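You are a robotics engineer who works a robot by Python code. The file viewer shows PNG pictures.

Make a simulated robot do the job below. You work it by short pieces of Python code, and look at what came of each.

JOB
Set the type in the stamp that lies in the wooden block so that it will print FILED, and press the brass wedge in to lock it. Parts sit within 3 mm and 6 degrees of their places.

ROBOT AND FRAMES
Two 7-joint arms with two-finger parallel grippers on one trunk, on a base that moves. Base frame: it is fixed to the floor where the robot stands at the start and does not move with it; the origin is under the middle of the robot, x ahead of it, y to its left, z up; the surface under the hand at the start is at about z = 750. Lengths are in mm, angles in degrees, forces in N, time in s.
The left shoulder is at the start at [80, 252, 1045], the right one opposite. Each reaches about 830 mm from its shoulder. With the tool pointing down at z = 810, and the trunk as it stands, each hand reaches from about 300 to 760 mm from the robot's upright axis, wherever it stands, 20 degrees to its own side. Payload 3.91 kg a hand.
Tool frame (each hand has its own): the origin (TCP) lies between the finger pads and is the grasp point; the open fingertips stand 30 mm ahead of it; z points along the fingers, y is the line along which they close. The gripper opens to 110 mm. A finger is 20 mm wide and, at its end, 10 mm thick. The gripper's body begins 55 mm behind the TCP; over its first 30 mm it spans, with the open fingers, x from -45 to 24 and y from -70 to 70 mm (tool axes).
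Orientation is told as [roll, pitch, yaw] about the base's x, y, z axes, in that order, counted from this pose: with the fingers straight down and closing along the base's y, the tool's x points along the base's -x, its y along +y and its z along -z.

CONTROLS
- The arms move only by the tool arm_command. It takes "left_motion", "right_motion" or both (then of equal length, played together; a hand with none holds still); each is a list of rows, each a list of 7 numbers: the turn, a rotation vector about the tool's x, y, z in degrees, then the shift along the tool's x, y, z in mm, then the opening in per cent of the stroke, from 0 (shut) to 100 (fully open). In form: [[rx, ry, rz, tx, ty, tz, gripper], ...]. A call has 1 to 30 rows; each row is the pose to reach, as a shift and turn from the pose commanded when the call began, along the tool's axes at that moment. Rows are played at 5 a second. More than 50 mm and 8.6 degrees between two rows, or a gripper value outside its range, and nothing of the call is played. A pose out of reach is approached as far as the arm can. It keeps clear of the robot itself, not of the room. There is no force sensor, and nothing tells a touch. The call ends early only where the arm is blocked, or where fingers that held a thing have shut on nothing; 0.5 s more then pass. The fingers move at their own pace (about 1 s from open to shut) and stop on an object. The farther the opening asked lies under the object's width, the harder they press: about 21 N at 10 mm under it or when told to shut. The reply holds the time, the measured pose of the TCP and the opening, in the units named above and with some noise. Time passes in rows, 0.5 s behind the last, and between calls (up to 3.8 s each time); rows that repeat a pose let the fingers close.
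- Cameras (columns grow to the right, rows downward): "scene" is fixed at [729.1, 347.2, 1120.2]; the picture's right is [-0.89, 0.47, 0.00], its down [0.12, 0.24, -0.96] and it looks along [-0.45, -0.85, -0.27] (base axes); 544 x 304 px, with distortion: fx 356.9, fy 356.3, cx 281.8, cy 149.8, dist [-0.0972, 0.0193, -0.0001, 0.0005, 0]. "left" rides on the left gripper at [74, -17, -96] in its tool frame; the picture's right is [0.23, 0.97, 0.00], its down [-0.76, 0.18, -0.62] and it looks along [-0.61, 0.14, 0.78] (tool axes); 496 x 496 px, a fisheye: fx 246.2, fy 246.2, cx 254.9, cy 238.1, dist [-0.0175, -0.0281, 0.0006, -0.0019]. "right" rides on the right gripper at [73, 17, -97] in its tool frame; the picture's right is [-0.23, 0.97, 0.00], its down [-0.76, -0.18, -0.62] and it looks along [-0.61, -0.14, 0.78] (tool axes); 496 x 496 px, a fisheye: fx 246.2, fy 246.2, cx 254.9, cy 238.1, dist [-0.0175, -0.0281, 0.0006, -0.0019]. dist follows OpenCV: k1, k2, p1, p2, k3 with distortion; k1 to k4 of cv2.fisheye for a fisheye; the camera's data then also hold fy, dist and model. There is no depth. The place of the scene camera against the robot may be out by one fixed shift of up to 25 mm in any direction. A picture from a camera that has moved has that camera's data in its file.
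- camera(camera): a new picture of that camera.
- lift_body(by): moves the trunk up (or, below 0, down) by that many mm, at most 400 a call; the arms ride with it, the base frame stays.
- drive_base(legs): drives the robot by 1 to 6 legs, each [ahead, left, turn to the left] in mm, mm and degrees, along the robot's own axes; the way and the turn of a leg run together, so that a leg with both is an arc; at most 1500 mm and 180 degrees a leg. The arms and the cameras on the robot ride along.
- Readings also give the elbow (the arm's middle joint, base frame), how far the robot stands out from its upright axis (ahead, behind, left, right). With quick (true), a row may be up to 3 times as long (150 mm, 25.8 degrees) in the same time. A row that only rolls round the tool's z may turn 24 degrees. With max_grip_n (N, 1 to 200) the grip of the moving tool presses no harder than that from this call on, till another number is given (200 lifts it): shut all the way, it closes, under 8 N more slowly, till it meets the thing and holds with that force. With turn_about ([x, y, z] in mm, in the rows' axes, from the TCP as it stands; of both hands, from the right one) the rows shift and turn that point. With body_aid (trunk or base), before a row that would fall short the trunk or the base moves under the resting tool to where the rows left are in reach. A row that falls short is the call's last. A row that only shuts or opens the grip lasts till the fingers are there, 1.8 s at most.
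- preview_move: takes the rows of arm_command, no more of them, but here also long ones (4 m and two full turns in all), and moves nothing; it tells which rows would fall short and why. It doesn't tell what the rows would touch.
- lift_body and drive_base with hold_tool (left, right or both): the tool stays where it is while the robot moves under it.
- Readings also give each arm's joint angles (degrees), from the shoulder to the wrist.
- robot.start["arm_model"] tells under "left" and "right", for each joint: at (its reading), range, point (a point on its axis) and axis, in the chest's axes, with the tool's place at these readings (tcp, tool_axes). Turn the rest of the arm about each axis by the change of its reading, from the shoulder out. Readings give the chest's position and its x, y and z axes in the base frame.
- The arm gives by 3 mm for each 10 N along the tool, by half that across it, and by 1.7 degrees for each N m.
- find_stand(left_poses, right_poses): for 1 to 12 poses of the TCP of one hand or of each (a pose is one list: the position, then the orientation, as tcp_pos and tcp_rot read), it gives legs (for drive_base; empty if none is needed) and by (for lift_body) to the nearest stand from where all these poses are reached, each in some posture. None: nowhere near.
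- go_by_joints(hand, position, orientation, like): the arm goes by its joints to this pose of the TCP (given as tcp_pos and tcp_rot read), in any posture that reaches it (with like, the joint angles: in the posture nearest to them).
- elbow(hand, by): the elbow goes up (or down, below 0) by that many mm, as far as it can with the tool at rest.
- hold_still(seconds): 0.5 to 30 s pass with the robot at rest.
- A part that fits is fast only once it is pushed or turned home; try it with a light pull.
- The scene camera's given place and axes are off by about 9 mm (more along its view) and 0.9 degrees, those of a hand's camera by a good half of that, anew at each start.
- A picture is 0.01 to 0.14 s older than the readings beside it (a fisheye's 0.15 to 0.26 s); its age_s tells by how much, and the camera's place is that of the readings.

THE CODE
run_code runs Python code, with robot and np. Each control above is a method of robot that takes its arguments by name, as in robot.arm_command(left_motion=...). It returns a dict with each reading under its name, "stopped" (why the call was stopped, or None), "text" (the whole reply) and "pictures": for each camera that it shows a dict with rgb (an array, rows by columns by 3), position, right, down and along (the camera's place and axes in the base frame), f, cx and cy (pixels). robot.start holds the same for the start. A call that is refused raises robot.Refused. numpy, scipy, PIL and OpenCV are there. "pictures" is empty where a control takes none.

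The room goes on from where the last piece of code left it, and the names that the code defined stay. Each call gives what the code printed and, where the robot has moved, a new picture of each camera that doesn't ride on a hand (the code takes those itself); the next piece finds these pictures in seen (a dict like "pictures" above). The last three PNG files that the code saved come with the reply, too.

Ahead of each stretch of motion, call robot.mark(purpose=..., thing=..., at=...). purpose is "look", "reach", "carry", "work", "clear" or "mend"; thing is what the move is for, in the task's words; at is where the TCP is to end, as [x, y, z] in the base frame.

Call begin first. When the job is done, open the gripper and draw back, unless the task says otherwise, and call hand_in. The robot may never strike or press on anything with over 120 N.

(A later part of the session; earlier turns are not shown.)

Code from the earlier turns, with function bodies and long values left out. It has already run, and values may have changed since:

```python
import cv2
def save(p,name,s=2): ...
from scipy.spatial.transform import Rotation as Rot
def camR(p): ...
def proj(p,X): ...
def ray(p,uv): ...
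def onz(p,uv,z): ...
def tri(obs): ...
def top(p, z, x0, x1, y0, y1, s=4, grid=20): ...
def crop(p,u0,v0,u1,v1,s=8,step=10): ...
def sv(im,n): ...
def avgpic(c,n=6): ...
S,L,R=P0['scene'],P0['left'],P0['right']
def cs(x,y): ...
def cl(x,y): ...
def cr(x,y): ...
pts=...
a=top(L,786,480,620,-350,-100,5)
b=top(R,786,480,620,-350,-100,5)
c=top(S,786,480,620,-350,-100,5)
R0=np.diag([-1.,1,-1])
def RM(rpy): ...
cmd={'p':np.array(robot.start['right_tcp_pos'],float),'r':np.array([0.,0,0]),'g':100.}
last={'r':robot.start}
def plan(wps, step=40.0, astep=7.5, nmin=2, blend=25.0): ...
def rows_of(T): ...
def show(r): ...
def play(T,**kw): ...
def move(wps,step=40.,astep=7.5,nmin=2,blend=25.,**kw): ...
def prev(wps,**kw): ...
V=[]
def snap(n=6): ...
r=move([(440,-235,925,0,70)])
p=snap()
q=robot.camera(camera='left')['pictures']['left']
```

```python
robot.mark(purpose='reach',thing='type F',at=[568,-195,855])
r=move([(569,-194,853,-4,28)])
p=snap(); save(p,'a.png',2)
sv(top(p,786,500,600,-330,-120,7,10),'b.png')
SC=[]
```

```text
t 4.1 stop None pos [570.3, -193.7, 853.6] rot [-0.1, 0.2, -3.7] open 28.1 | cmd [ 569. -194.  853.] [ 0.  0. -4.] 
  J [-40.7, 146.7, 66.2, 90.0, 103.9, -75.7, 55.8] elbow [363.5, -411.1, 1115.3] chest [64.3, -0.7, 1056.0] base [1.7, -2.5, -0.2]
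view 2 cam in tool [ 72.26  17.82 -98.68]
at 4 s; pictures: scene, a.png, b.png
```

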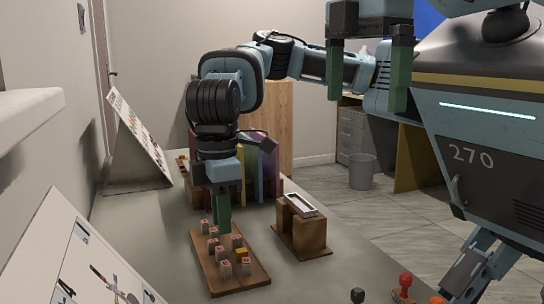

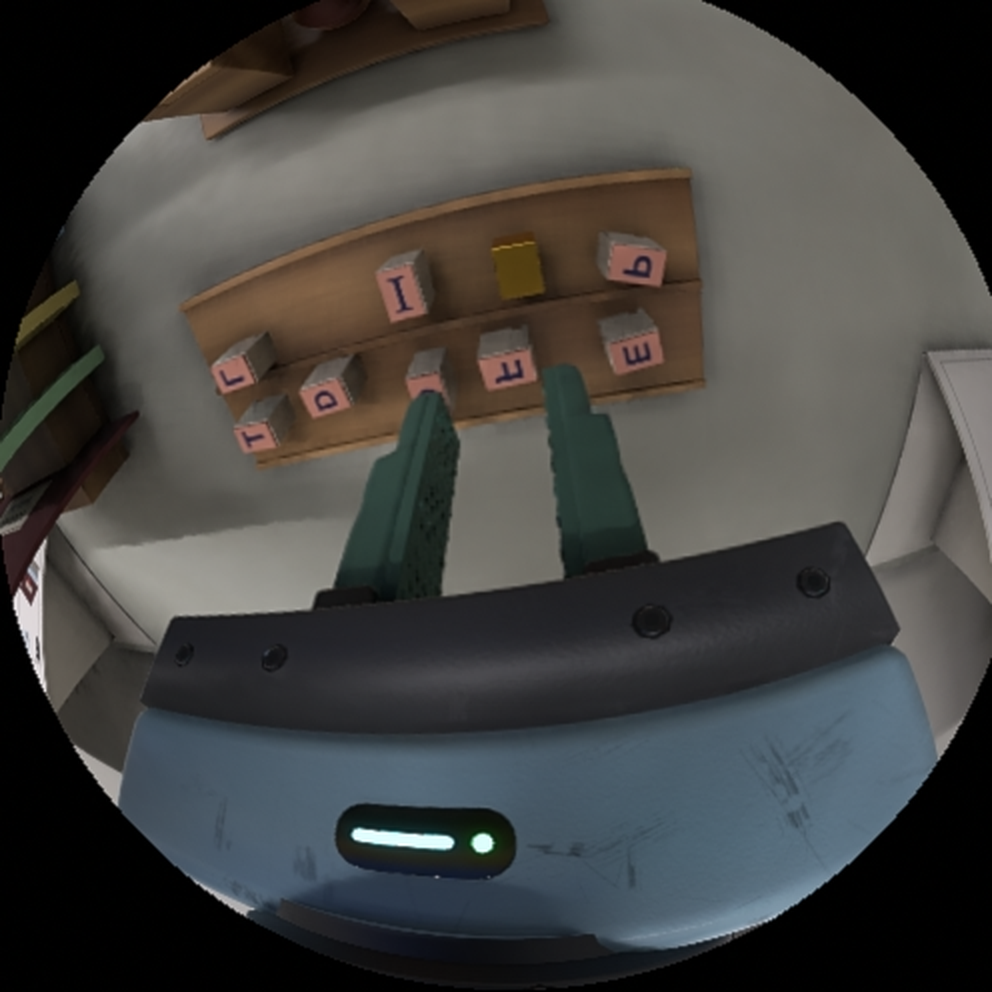

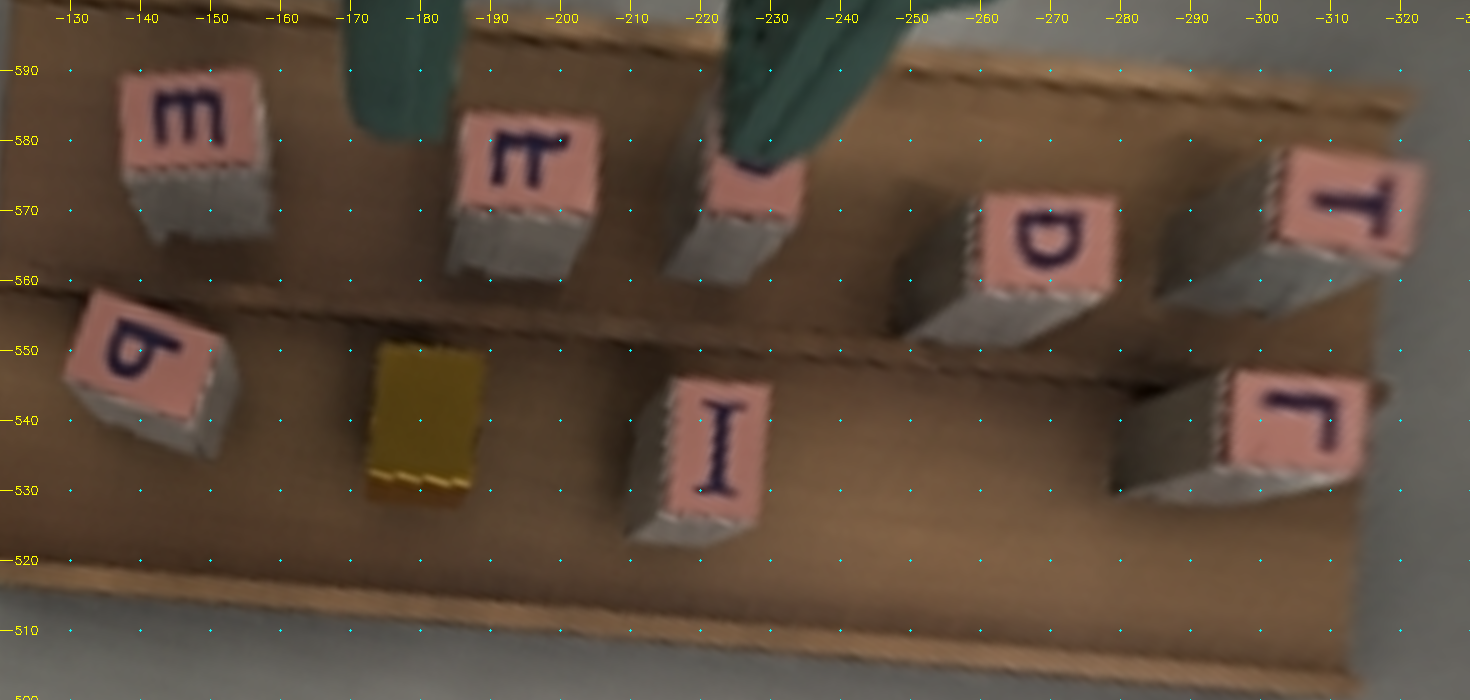

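```python
Rt0=RM(V[0]['rot']); CT_R=Rt0.T@camR(V[0]); CT_p=Rt0.T@(V[0]['position']-V[0]['tcp'])
print(CT_R,CT_p)
def orth(M):
    u,s,vt=np.linalg.svd(M); return u@vt
CT_R=orth(CT_R)
def toolpose(p):
    Rt=orth(camR(p))@CT_R.T; return Rt,p['position']-Rt@CT_p
def rpy(Rt): return Rot.from_matrix(Rt@R0).as_euler('xyz',degrees=True)
for p in V:
    Rt,t=toolpose(p); print(t.round(2),rpy(Rt).round(2),p['tcp'],p['rot'],p['cp'])
HE=np.zeros(6)
def toolcam(p,he=None):
    he=HE if he is None else he
    Rc=CT_R@Rot.from_rotvec(he[:3],degrees=True).as_matrix()
    q=dict(p); q['position']=CT_p+he[3:6]; q['right'],q['down'],q['along']=Rc.T; return q
def cam(p,he=None):
    q=toolcam(p,he); Rt,t=toolpose(p)
    q['position']=t+Rt@q['position']
    for k in ['right','down','along']: q[k]=Rt@q[k]
    return q
def boxedges(lo,hi):
    E=[]
    for ax in range(3):
        o=[i for i in range(3) if i!=ax]
        for a in (lo,hi):
            for b in (lo,hi):
                s=np.zeros(3); s[o[0]]=a[o[0]]; s[o[1]]=b[o[1]]; e=s.copy(); s[ax]=lo[ax]; e[ax]=hi[ax]; E.append((s,e))
    return E
def overlay(q,E,box,s=8,col=(255,0,0)):
    im=crop(q,*box,s)
    for a,b in E:
        uv=proj(q,np.linspace(a,b,12)); xy=(uv-box[:2]+.5)*s-.5
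        cv2.polylines(im,[np.round(xy*16).astype(np.int32)],False,col,1,cv2.LINE_AA,4)
    return im
def fing(o): return boxedges([-10,o/2,10],[10,o/2+10,30])+boxedges([-10,-o/2-10,10],[10,-o/2,30])
def bright(p,g=.6):
    q=dict(p); q['rgb']=(255*(p['rgb']/255.)**g).astype(np.uint8); return q
sv(overlay(bright(toolcam(V[2])),fing(28.1),np.array([165,165,335,310])),'a.png')
sv(overlay(bright(toolcam(V[1])),fing(70),np.array([120,160,390,310]),5),'b.png')
sv(overlay(bright(toolcam(V[0])),fing(110),np.array([90,160,430,310]),4),'c.png')
```

```text
[[-2.26699655e-01 -7.62786703e-01 -6.05634403e-01]
 [ 9.73900000e-01 -1.77300000e-01 -1.41400000e-01]
 [ 3.95665941e-04 -6.21969634e-01  7.82958223e-01]] [ 72.8276249   16.7        -98.82725864]
[ 381.2 -485.4 1108.1] [-0.  -0.1 -0. ] [ 381.2 -485.4 1108.1] [ 0.  -0.1  0. ] [ 381.2 -485.4 1108.1]
[ 438.39 -236.97  925.28] [-0.07 -0.23 -0.12] [ 438.2 -236.8  926.7] [-0.1 -0.1 -0.1] [ 440. -235.  925.]
[ 571.1  -192.4   853.51] [ 0.07  0.11 -3.75] [ 570.3 -193.7  853.6] [-0.1  0.2 -3.7] [ 569. -194.  853.]
at 4 s; pictures: a.png, b.png, c.png
```

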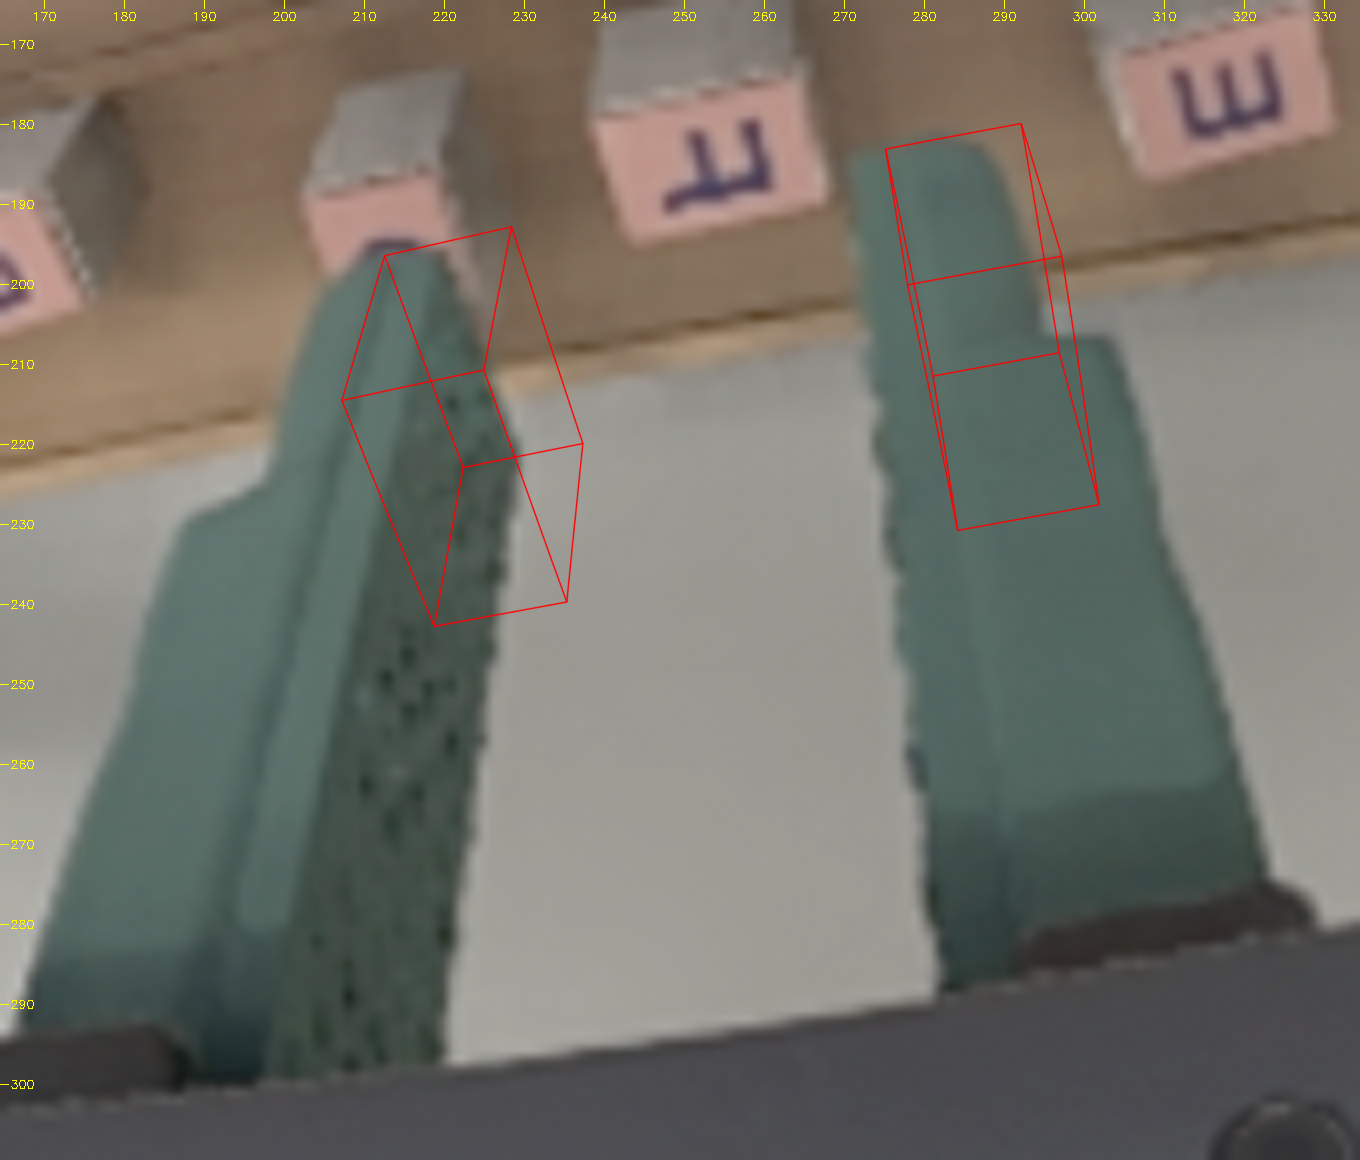

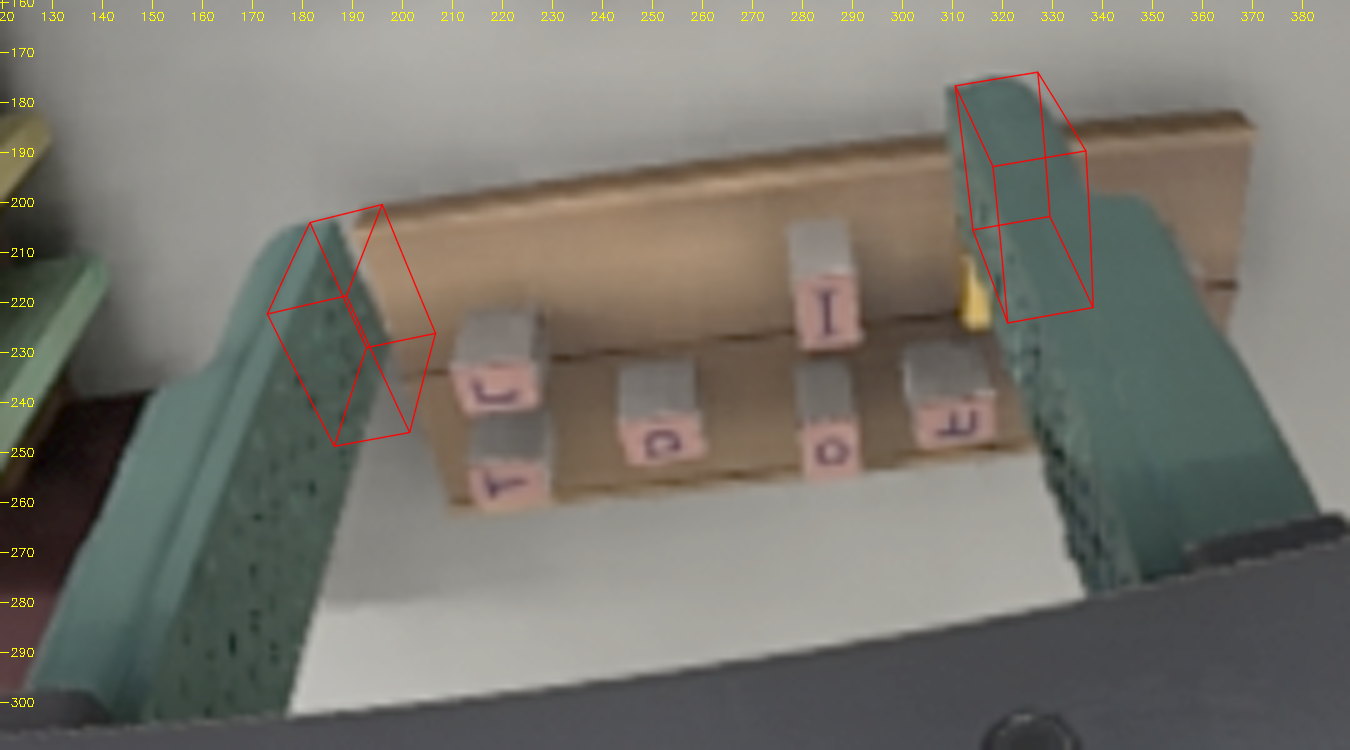

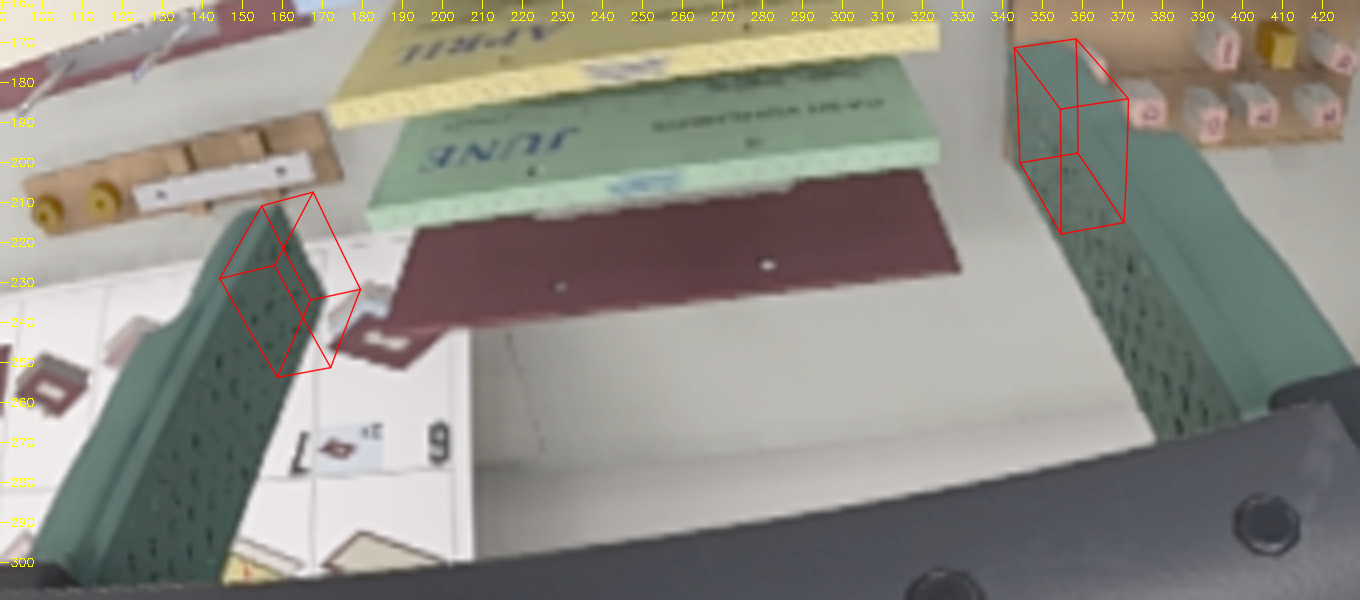

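```python
from scipy.optimize import least_squares
from scipy.ndimage import map_coordinates, gaussian_filter1d
def samp(p,uv):
    im=p['rgb'].astype(float)
    return np.stack([map_coordinates(im[...,c],[uv[...,1],uv[...,0]],order=3,mode='nearest') for c in range(3)],-1)
def edge(q,a,b,nrm,w,rng=2.,n=15,sig=.25,ret=False):
    # offset along nrm (mm) of strongest rise of w.rgb ; a,b ends
    a=np.array(a,float);b=np.array(b,float);nrm=np.array(nrm,float)
    ds=np.arange(-rng-1,rng+1.001,.05)
    X=np.linspace(a,b,n)[:,None]+ds[None,:,None]*nrm
    c=samp(q,proj(q,X)).mean(0)
    pr=w(c) if callable(w) else c@np.array(w,float)
    g=gaussian_filter1d(pr,sig/.05,order=1); g[np.abs(ds)>rng]=-1e9
    i=np.argmax(g)
    return (ds,c) if ret else ds[i]
# finger silhouettes
FE=[]
def imgedge(p,uv0,uv1,sgn,nseg=4):
    out=[]; uv0=np.array(uv0,float);uv1=np.array(uv1,float); d=uv1-uv0; nn=np.array([d[1],-d[0]])/np.linalg.norm(d)
    if nn[0]*sgn<0: nn=-nn
    ds=np.arange(-4,4.01,.05)
    for k in range(nseg):
        base=np.linspace(uv0+d*k/nseg,uv0+d*(k+1)/nseg,20)
        c=samp(p,base[:,None]+ds[None,:,None]*nn).mean(0)
        g=gaussian_filter1d(c[:,0],8,order=1); i=np.argmax(g); out.append(base.mean(0)+ds[i]*nn)
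    return out
for vi,sg,a,b in [(2,-1,(229,225),(220,295)),(2,1,(271.5,195),(281.5,285)),(1,-1,(197,232),(178,299)),(1,1,(313,210),(336,277)),(0,-1,(170,237),(145,303)),(0,1,(345,206),(376,266))]:
    for uv in imgedge(V[vi],a,b,-sg): FE.append((vi,sg,uv))
FC=[(2,1,10,(270.75,183.0)),(2,-1,10,(219.1,195.75)),(2,-1,-10,(229.75,220.1)),(1,1,10,(308.7,176.9)),(1,-1,10,(186.5,203.5)),(1,-1,-10,(197.9,228.5)),(0,1,10,(341.5,172)),(0,1,-10,(341.5,199.5)),(0,-1,10,(158.75,210.25)),(0,-1,-10,(171,233.25))]
OP={0:110,1:70.3,2:28.05}
def pinkcen(q,c,z=786,r=15):
    s=5; im=top(q,z,c[0]-r,c[0]+r,c[1]-r,c[1]+r,s,0).astype(float)
    f=cv2.GaussianBlur((im[...,0]+im[...,2]-2*im[...,1])/(im.sum(-1)+30)*3,(0,0),2)
    f2=cv2.GaussianBlur(im[...,0],(0,0),2)
    lum=im.mean(-1)
    # dark letter centroid
    yy,xx=np.mgrid[:im.shape[0],:im.shape[1]]; cc=np.array([r*s,r*s],float)
    hi=np.percentile(f2[np.hypot(yy-cc[0],xx-cc[1])<9*s],85)
    m=(f2>hi*.86).astype(np.uint8); n,lab=cv2.connectedComponents(m)
    near=np.hypot(yy-cc[0],xx-cc[1])<9*s
    ids=[i for i in range(1,n) if (near&(lab==i)).sum()>.3*(lab==i).sum()]
    pts=np.argwhere(np.isin(lab,ids))[:,::-1].astype(np.int32); h=np.zeros_like(m); cv2.fillConvexPoly(h,cv2.convexHull(pts),1)
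    h=cv2.erode(h,np.ones((5,5),np.uint8))
    w=np.clip(hi*.9-f2,0,None)*h
    return np.array([c[0]+r-(w*yy).sum()/w.sum()/s,c[1]+r-(w*xx).sum()/w.sum()/s,z])
OBS=[]
g={2:{'E':(583,-147),'F':(576.5,-195.5),'D':(565,-269.5),'T':(570,-313),'L':(540,-305.5),'I':(536,-222.5),'P':(549,-141)},
   1:{'F':(577,-196),'D':(565,-271),'T':(571,-314),'L':(540,-307),'I':(535,-223)},
   0:{'E':(581,-146),'F':(575,-194),'D':(563,-268),'I':(533,-221),'P':(546,-139)}}
for vi in g:
    for k,c in g[vi].items():
        X=pinkcen(V[vi],c); print(vi,k,X.round(2)); OBS.append((vi,k,proj(V[vi],X),.3 if vi else .4))
```

```text
2 E [ 584.03 -146.84  786.  ]
2 F [ 578.27 -194.8   786.  ]
2 D [ 565.85 -269.72  786.  ]
2 T [ 570.72 -314.55  786.  ]
2 L [ 541.38 -306.8   786.  ]
2 I [ 535.94 -222.77  786.  ]
2 P [ 550.38 -139.56  786.  ]
1 F [ 578.63 -195.42  786.  ]
1 D [ 565.88 -271.09  786.  ]
1 T [ 570.27 -316.84  786.  ]
1 L [ 541.08 -308.52  786.  ]
1 I [ 534.76 -223.67  786.  ]
0 E [ 582.03 -145.1   786.  ]
0 F [ 576.17 -193.58  786.  ]
0 D [ 563.85 -268.24  786.  ]
0 I [ 532.4  -221.55  786.  ]
0 P [ 547.92 -137.95  786.  ]
at 4 s; pictures: none, as the robot has not moved
```

```python
def rectfit(q,c,yaw,hx,hy,z,w,rng=1.5,it=3,sgn=1,frac=.8):
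    c=np.array(c[:2],float)
    for _ in range(it):
        ex=np.array([np.cos(np.radians(yaw)),np.sin(np.radians(yaw)),0]); ey=np.array([-ex[1],ex[0],0]); C=np.r_[c,z]
        o={};an=[];wt=[]
        for nm,n_,t_,hn,ht in [('+x',ex,ey,hx,hy),('+y',ey,-ex,hy,hx),('-x',-ex,-ey,hx,hy),('-y',-ey,ex,hy,hx)]:
            m=C+n_*hn
            d1=-sgn*edge(q,m-t_*ht*frac,m,-sgn*n_,w,rng,n=25); d2=-sgn*edge(q,m,m+t_*ht*frac,-sgn*n_,w,rng,n=25)
            o[nm]=(d1+d2)/2; an.append(-(d2-d1)/(ht*frac)); wt.append(ht**3)
        c=c+ex[:2]*(o['+x']-o['-x'])/2+ey[:2]*(o['+y']-o['-y'])/2
        hx+=(o['+x']+o['-x'])/2; hy+=(o['+y']+o['-y'])/2; yaw+=np.degrees(np.average(an,weights=wt))
    return c,yaw,hx,hy
def corners(c,yaw,hx,hy,z):
    ex=np.array([np.cos(np.radians(yaw)),np.sin(np.radians(yaw)),0]); ey=np.array([-ex[1],ex[0],0]); C=np.r_[c[:2],z]
    return {'-x-y':C-hx*ex-hy*ey,'-x+y':C-hx*ex+hy*ey,'+x+y':C+hx*ex+hy*ey,'+x-y':C+hx*ex-hy*ey}
f1=rectfit(V[1],(403,-212),-5,14.5,48.5,835,(0,0,1)); print(f1)
for k,X in corners(*f1,835).items(): OBS.append((1,'st '+k,proj(V[1],X),.25))
for k,(a,b,c) in pts.items():
    if len(k)>1: OBS.append((0,k,np.array(c),.5))
    OBS.append(('S',k,np.array(a),.6)); OBS.append(('L',k,np.array(b),.6))
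OBS+= [(1,'tray -x+y',np.array([120+1253/5-.5,160+125/5-.5]),.8),(1,'tray -x-y',np.array([120+355/5-.5,160+222/5-.5]),.8)]
def pert(p,d):
    q=dict(p); Rc=camR(p)@Rot.from_rotvec(d[:3],degrees=True).as_matrix(); q['position']=p['position']+d[3:6]; q['right'],q['down'],q['along']=Rc.T; return q
def BA(verbose=True,sp=.3,sr=.06):
    names=sorted({o[1] for o in OBS}); vs=sorted({o[0] for o in OBS if not isinstance(o[0],str)})
    base={'S':S,'L':L}; base.update({v:cam(V[v]) for v in vs})
    names=[n for n in names if sum(o[1]==n for o in OBS)>1]
    X0=np.array([tri([(base[o[0]],o[2]) for o in OBS if o[1]==n])[0] for n in names])
    nv=len(vs); i0=22+6*nv
    def res(x,split=False):
        he=x[:6]; C={'S':pert(S,x[6:12]),'L':pert(L,x[12:18])}; fw,ft,do,_=x[18:22]
        for i,v in enumerate(vs): C[v]=pert(cam(V[v],he),x[22+6*i:28+6*i])
        X=x[i0:].reshape(-1,3); r1=[]
        for o in OBS:
            if o[1] in names: r1.append((proj(C[o[0]],X[names.index(o[1])])-o[2])/o[3])
        q=toolcam(V[0],he); r2=[]
        for vi,sg,xx,uv in FC: r2.append((proj(q,[xx*(1+fw/10),sg*(OP[vi]+do)/2,30+ft])-uv)/.8)
        r3=[]
        for vi,sg,uv in FE:
            v=ray(q,uv); n=np.cross(v,[0,0,1]); n/=np.linalg.norm(n)
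            r3.append(n@(np.array([-10-fw,sg*(OP[vi]+do)/2,0])-q['position'])/.3)
        pr=np.r_[he[:3]/.5,he[3:]/3.5,x[6:9]/.7,x[9:12]/12,x[12:15]/.5,x[15:18]/4,fw/.5,ft/1.,do/.5,x[21],(x[22:i0].reshape(-1,6)/([sr]*3+[sp]*3)).ravel()]
        if split: return np.array(r1),np.array(r2),np.array(r3)
        return np.r_[np.ravel(r1),np.ravel(r2),r3,pr]
    x0=np.r_[HE,np.zeros(i0-6),X0.ravel()]
    s=least_squares(res,x0,loss='soft_l1',f_scale=2)
    sd=np.sqrt(np.diag(np.linalg.inv(s.jac.T@s.jac)))
    if verbose:
        print('HE',s.x[:6].round(2),'sd',sd[:6].round(2),'fing',s.x[18:21].round(2),'S',s.x[6:12].round(2),'L',s.x[12:18].round(2))
        print('rms',[np.sqrt((a**2).mean()).round(2) for a in res(s.x,True)])
        for i,v in enumerate(vs): print(' v',v,s.x[22+6*i:28+6*i].round(2))
        for i,n in enumerate(names): print(n,s.x[i0+3*i:i0+3*i+3].round(2),sd[i0+3*i:i0+3*i+3].round(2))
    return s.x,dict(zip(names,s.x[i0:].reshape(-1,3)))
np.set_printoptions(suppress=True,linewidth=160)
x,W=BA(); HE=x[:6].copy()
sv(overlay(bright(toolcam(V[2])),fing(28.1),np.array([165,165,335,310])),'a.png')
```

```text
(array([ 402.9593978 , -212.03409099]), np.float64(-4.9019585950780105), np.float64(14.687500000000027), np.float64(48.58750000000003))
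HE [-0.03 -0.25  0.28 -3.61  3.75  5.78] sd [0.18 0.14 0.12 0.48 0.31 1.16] fing [-0.59 -0.36  0.07] S [-0.31  0.42  0.12 17.95  6.96  0.98] L [-0.86  0.27 -0.16  8.97  2.72 -0.01]
rms [np.float64(0.46), np.float64(1.13), np.float64(2.32)]
 v 0 [-0.02 -0.04 -0.    0.   -0.14  0.  ]
 v 1 [ 0.04  0.08  0.01  0.11  0.41 -0.19]
 v 2 [-0.01 -0.04 -0.03 -0.16 -0.24  0.18]
D [ 569.16 -267.57  779.95] [0.75 0.72 1.57]
E [ 587.66 -144.41  780.85] [1.52 0.64 3.  ]
F [ 581.76 -192.29  780.66] [0.95 0.5  1.94]
I [ 539.42 -220.33  779.11] [0.65 0.54 1.61]
L [ 544.59 -305.23  779.27] [0.77 0.86 1.56]
O [ 582.97 -227.3   778.27] [1.25 1.81 2.28]
P [ 554.21 -136.85  780.42] [0.76 0.55 1.9 ]
T [ 574.54 -314.11  778.31] [0.89 0.98 1.65]
base -x+y [ 378.72 -128.94  748.47] [0.99 1.08 2.11]
st +x+y [ 426.02 -160.74  828.5 ] [0.6  0.58 1.76]
st +x-y [ 416.86 -257.5   829.65] [0.57 0.57 1.69]
st -x+y [ 396.55 -158.29  829.38] [0.53 0.63 1.79]
st -x-y [ 387.71 -254.95  829.06] [0.52 0.58 1.71]
tray -x+y [ 523.37 -102.56  754.6 ] [1.04 0.94 2.02]
tray -x-y [ 502.2  -333.33  752.42] [1.08 1.01 1.95]
at 4 s; pictures: a.png
```

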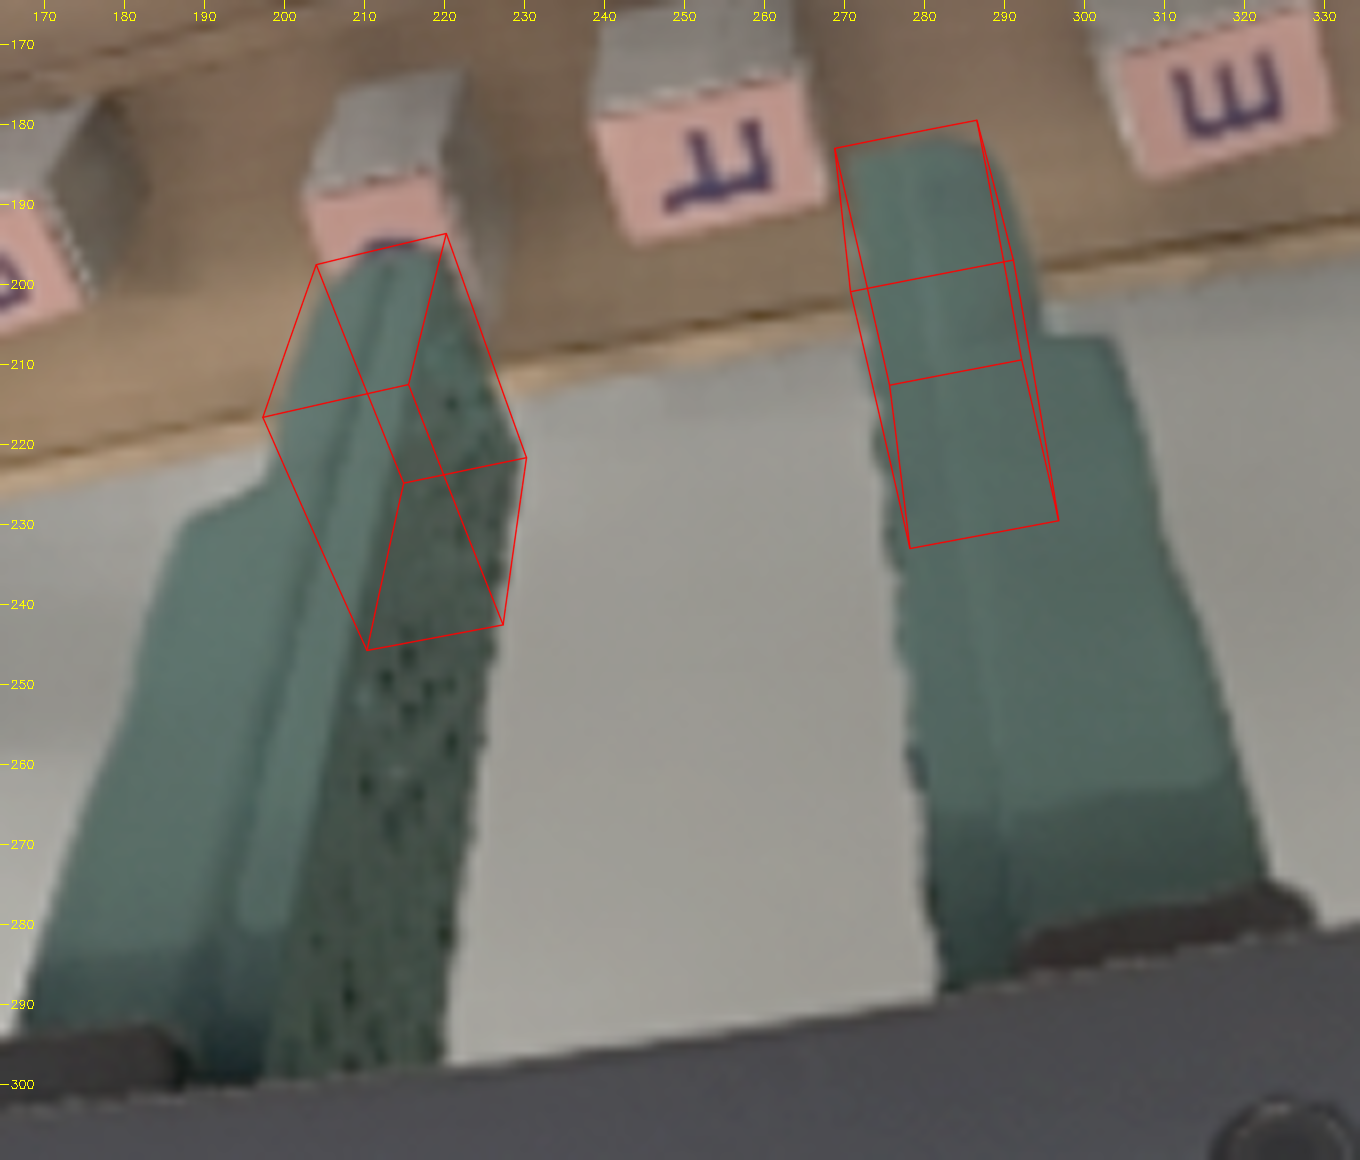

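```python
import inspect
def BA(verbose=True,sp=.3,sr=.06,wf=1.):
    names=sorted({o[1] for o in OBS}); vs=sorted({o[0] for o in OBS if not isinstance(o[0],str)})
    base={'S':S,'L':L}; base.update({v:cam(V[v]) for v in vs})
    names=[n for n in names if sum(o[1]==n for o in OBS)>1]
    X0=np.array([tri([(base[o[0]],o[2]) for o in OBS if o[1]==n])[0] for n in names])
    nv=len(vs); i0=22+6*nv
    def res(x,split=False):
        he=x[:6]; C={'S':pert(S,x[6:12]),'L':pert(L,x[12:18])}; fw,ft,do,tp=x[18:22]
        for i,v in enumerate(vs): C[v]=pert(cam(V[v],he),x[22+6*i:28+6*i])
        X=x[i0:].reshape(-1,3); r1=[]
        for o in OBS:
            if o[1] in names: r1.append((proj(C[o[0]],X[names.index(o[1])])-o[2])/o[3])
        q=toolcam(V[0],he); r2=[]
        for vi,sg,xx,uv in FC: r2.append(wf*(proj(q,[xx*(1+fw/10),sg*(OP[vi]+do)/2,30+ft])-uv)/.8)
        r3=[]
        for vi,sg,uv in FE:
            sx=1 if (vi==2 and sg==1) else -1
            v=ray(q,uv); n=np.cross(v,[0,-sg*tp/60,1]); n/=np.linalg.norm(n)
            r3.append(wf*n@(np.array([sx*(10+fw),sg*(OP[vi]+do)/2,30])-q['position'])/.3)
        pr=np.r_[he[:3]/.5,he[3:]/3.5,x[6:9]/.7,x[9:12]/12,x[12:15]/.5,x[15:18]/4,fw/.5,ft/1.,do/1,tp/.5,(x[22:i0].reshape(-1,6)/([sr]*3+[sp]*3)).ravel()]
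        if split: return np.array(r1),np.array(r2),np.array(r3)
        return np.r_[np.ravel(r1),np.ravel(r2),r3,pr]
    x0=np.r_[HE,np.zeros(i0-6),X0.ravel()]
    s=least_squares(res,x0,loss='soft_l1',f_scale=2)
    sd=np.sqrt(np.diag(np.linalg.inv(s.jac.T@s.jac)))
    if verbose:
        print('HE',s.x[:6].round(2),'sd',sd[:6].round(2),'fing',s.x[18:22].round(2),'S',s.x[6:12].round(2),'L',s.x[12:18].round(2))
        rr=res(s.x,True)
        print('rms',[np.sqrt((a**2).mean()).round(2) for a in rr])
        if verbose>1: print(rr[1].round(1).tolist(),rr[2].round(1))
        for i,v in enumerate(vs): print(' v',v,s.x[22+6*i:28+6*i].round(2))
        for i,n in enumerate(names): print(n,s.x[i0+3*i:i0+3*i+3].round(2),sd[i0+3*i:i0+3*i+3].round(2))
    return s.x,dict(zip(names,s.x[i0:].reshape(-1,3)))
x,W=BA(2); HE=x[:6].copy()
sv(overlay(bright(toolcam(V[2])),fing(28.1),np.array([165,165,335,310])),'a.png')
```

```text
HE [-0.08 -0.22  0.2  -2.53  3.72  4.3 ] sd [0.17 0.12 0.11 0.42 0.29 1.16] fing [-0.41 -0.23  1.65 -0.24] S [-0.28  0.36  0.15 16.36  7.24  2.09] L [-0.87  0.26 -0.23  7.72  2.84  1.07]
rms [np.float64(0.46), np.float64(0.86), np.float64(0.95)]
[[-0.1, 1.2], [1.1, -1.1], [-0.3, 1.7], [-1.3, 0.1], [0.6, -0.7], [0.2, -0.6], [-0.3, -0.8], [1.7, 0.6], [0.5, -0.0], [0.4, 0.7]] [-0.4 -0.5 -0.4 -0.   0.5  1.1  0.9 -0.   0.5  0.6  0.5  0.9 -0.4 -3.4 -1.1 -1.3 -0.6 -0.6 -0.6 -0.5  0.9  0.6  0.5  0.2]
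 v 0 [-0.04 -0.04  0.01  0.04 -0.14  0.02]
 v 1 [ 0.04  0.08  0.01  0.1   0.39 -0.2 ]
 v 2 [-0.   -0.04 -0.03 -0.18 -0.22  0.17]
D [ 568.29 -267.5   781.57] [0.74 0.69 1.51]
E [ 586.59 -144.36  782.43] [1.47 0.64 2.89]
F [ 580.77 -192.22  782.26] [0.91 0.47 1.85]
I [ 538.49 -220.32  780.67] [0.65 0.52 1.54]
L [ 543.78 -305.21  780.88] [0.78 0.84 1.53]
O [ 582.01 -227.28  779.8 ] [1.25 1.81 2.23]
P [ 553.17 -136.84  781.91] [0.73 0.55 1.84]
T [ 573.75 -314.04  779.95] [0.9  0.95 1.61]
base -x+y [ 377.7  -129.17  749.83] [0.99 1.07 2.07]
st +x+y [ 424.98 -160.83  829.91] [0.58 0.57 1.72]
st +x-y [ 415.95 -257.62  831.11] [0.57 0.56 1.66]
st -x+y [ 395.5  -158.42  830.76] [0.51 0.61 1.76]
st -x-y [ 386.79 -255.12  830.49] [0.53 0.57 1.69]
tray -x+y [ 522.29 -102.61  756.06] [1.02 0.93 1.95]
tray -x-y [ 501.39 -333.38  754.03] [1.08 0.99 1.9 ]
at 4 s; pictures: a.png
```

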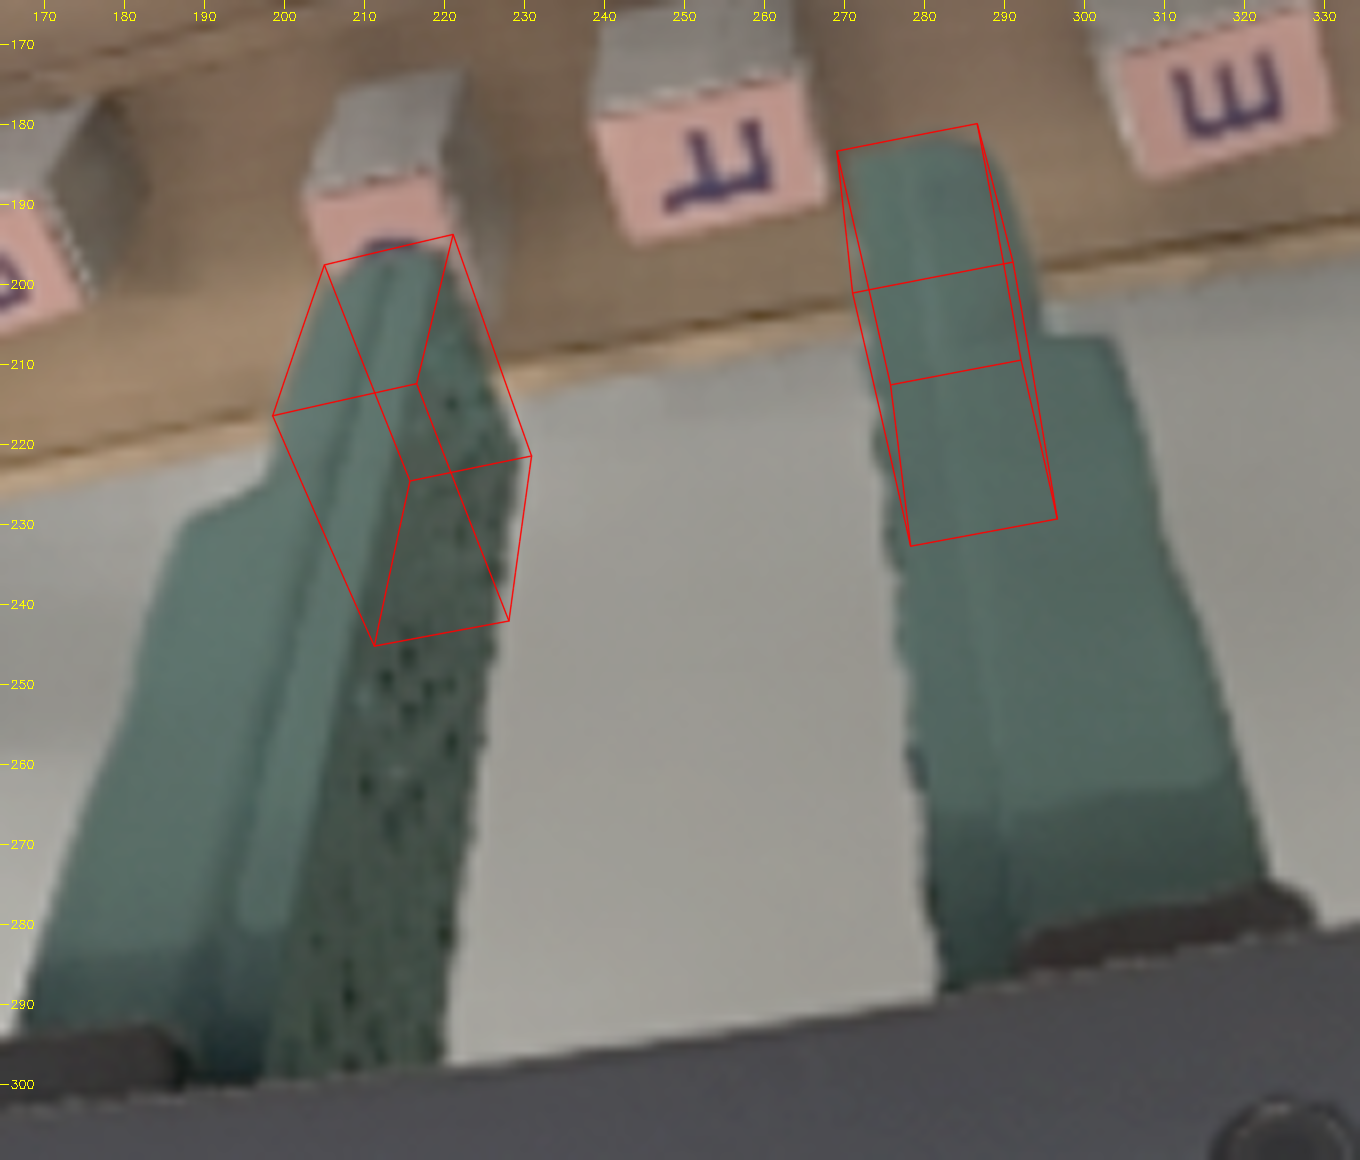

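```python
q=cam(V[2]); ZT=781.5
pinkw=lambda c: c[:,0]+c[:,2]*.8-1.5*c[:,1]
PC={}
for k,c,yw in [('E',(583,-147.3),3),('F',(576.7,-195.3),-3),('D',(565.3,-269.5),0),('L',(539.7,-305.3),-4),('I',(536,-222.3),-94),('T',(570,-313),-8)]:
    X=onz(q,proj(V[2],[*c,786]),ZT)
    f=rectfit(q,X,yw,7,10,ZT,pinkw,1.2); f2=rectfit(q,X,yw,7,10,ZT,(1,0,.3),1.0); PC[k]=f
    print(k,np.round(np.hstack(f),2),np.round(np.hstack(f2),2))
im=top(q,ZT,510,600,-330,-120,7,10)
for k,f in PC.items():
    cs_=np.array(list(corners(*f,ZT).values())); xy=np.c_[(-120-cs_[:,1])*7,(600-cs_[:,0])*7]
    cv2.polylines(im,[np.round(xy).astype(np.int32)],True,(0,255,0),1)
sv(im,'a.png')
prev([(575,-193,800,-3,26)])
prev([(575,-193,900,-3,26),(403,-242,900,-95,26),(403,-242,865,-95,26)])
prev([(540,-303,850,-4,26),(540,-303,800,-4,26)])
```

```text
E [ 586.38 -144.38    2.9     6.5    10.1 ] [ 586.43 -144.51    2.63    6.4    10.21]
F [ 579.95 -192.63   -3.23    6.55    9.85] [ 580.   -192.61   -2.71    6.42    9.85]
D [ 567.79 -266.93   -7.23    6.9     9.55] [ 567.18 -266.98   -1.46    7.46    9.4 ]
L [ 541.49 -302.51   -5.5     7.24    9.45] [ 541.24 -302.43   -6.81    7.46    9.34]
I [ 538.5  -219.25  -94.03    6.81    9.75] [ 538.49 -219.22  -93.93    6.84    9.76]
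T [ 573.72 -310.32   -7.88    6.5     9.55] [ 572.51 -310.14   -8.18    7.65    9.42]
2 every row is in reach
16 every row is in reach
6 every row is in reach
at 4 s; pictures: scene, a.png
```

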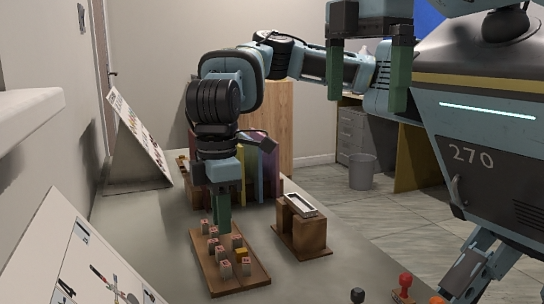

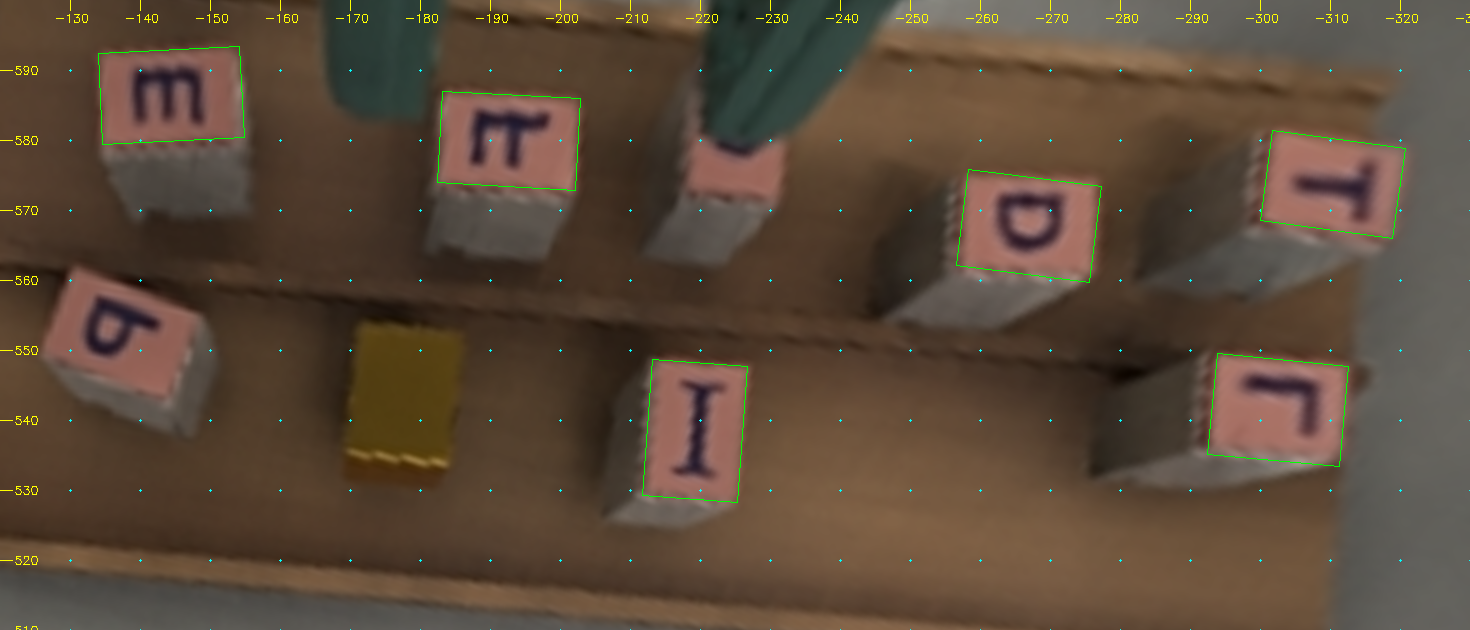

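```python
def now():
    p=robot.camera(camera='right')['pictures']['right']; Rt,t=toolpose(p); return t,rpy(Rt)
def err():
    t,a=now(); print('actual',t.round(2),a.round(2),'err',(t-cmd['p']).round(2),(a-cmd['r']).round(2)); return t-cmd['p'],a-cmd['r']
robot.mark(purpose='reach',thing='type F',at=[576,-192.4,818])
r=move([(574.5,-193.5,817.5,-3.1,27)],step=20)
err()
p=snap(); q=cam(p)
f=rectfit(q,PC['F'][0],-3,7,10,ZT,pinkw,1.5); print(np.round(np.hstack(f),2))
Rt,t=toolpose(p); print('in tool',Rt.T@(np.r_[f[0],ZT]-t))
sv(crop(bright(p),150,130,350,300,6),'a.png')
sv(top(q,ZT,510,600,-290,-120,8,10),'b.png')
s_=avgpic('scene'); SC.append((s_,Rt,t,27)); sv(crop(bright(s_),180,180,280,300,9),'c.png')
```

```text
t 5.2 stop None pos [577.4, -191.8, 816.4] rot [-0.1, 0.1, -3.0] open 28.1 | cmd [ 574.5 -193.5  817.5] [ 0.   0.  -3.1] 
  J [-47.7, 146.8, 70.3, 88.2, 98.3, -75.6, 55.7] elbow [372.3, -410.8, 1076.6] chest [63.8, 0.0, 1054.1] base [1.7, -2.5, -0.2]
actual [ 576.45 -190.89  815.2 ] [ 0.08  0.04 -3.11] err [ 1.95  2.61 -2.3 ] [ 0.08  0.04 -0.01]
view 3 cam in tool [ 73.89  17.4  -97.6 ]
[ 578.11 -193.38   -3.74    6.63    9.95]
in tool [-1.81470052 -2.44784462 33.69402274]
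at 5 s; pictures: scene, a.png, b.png, c.png
```

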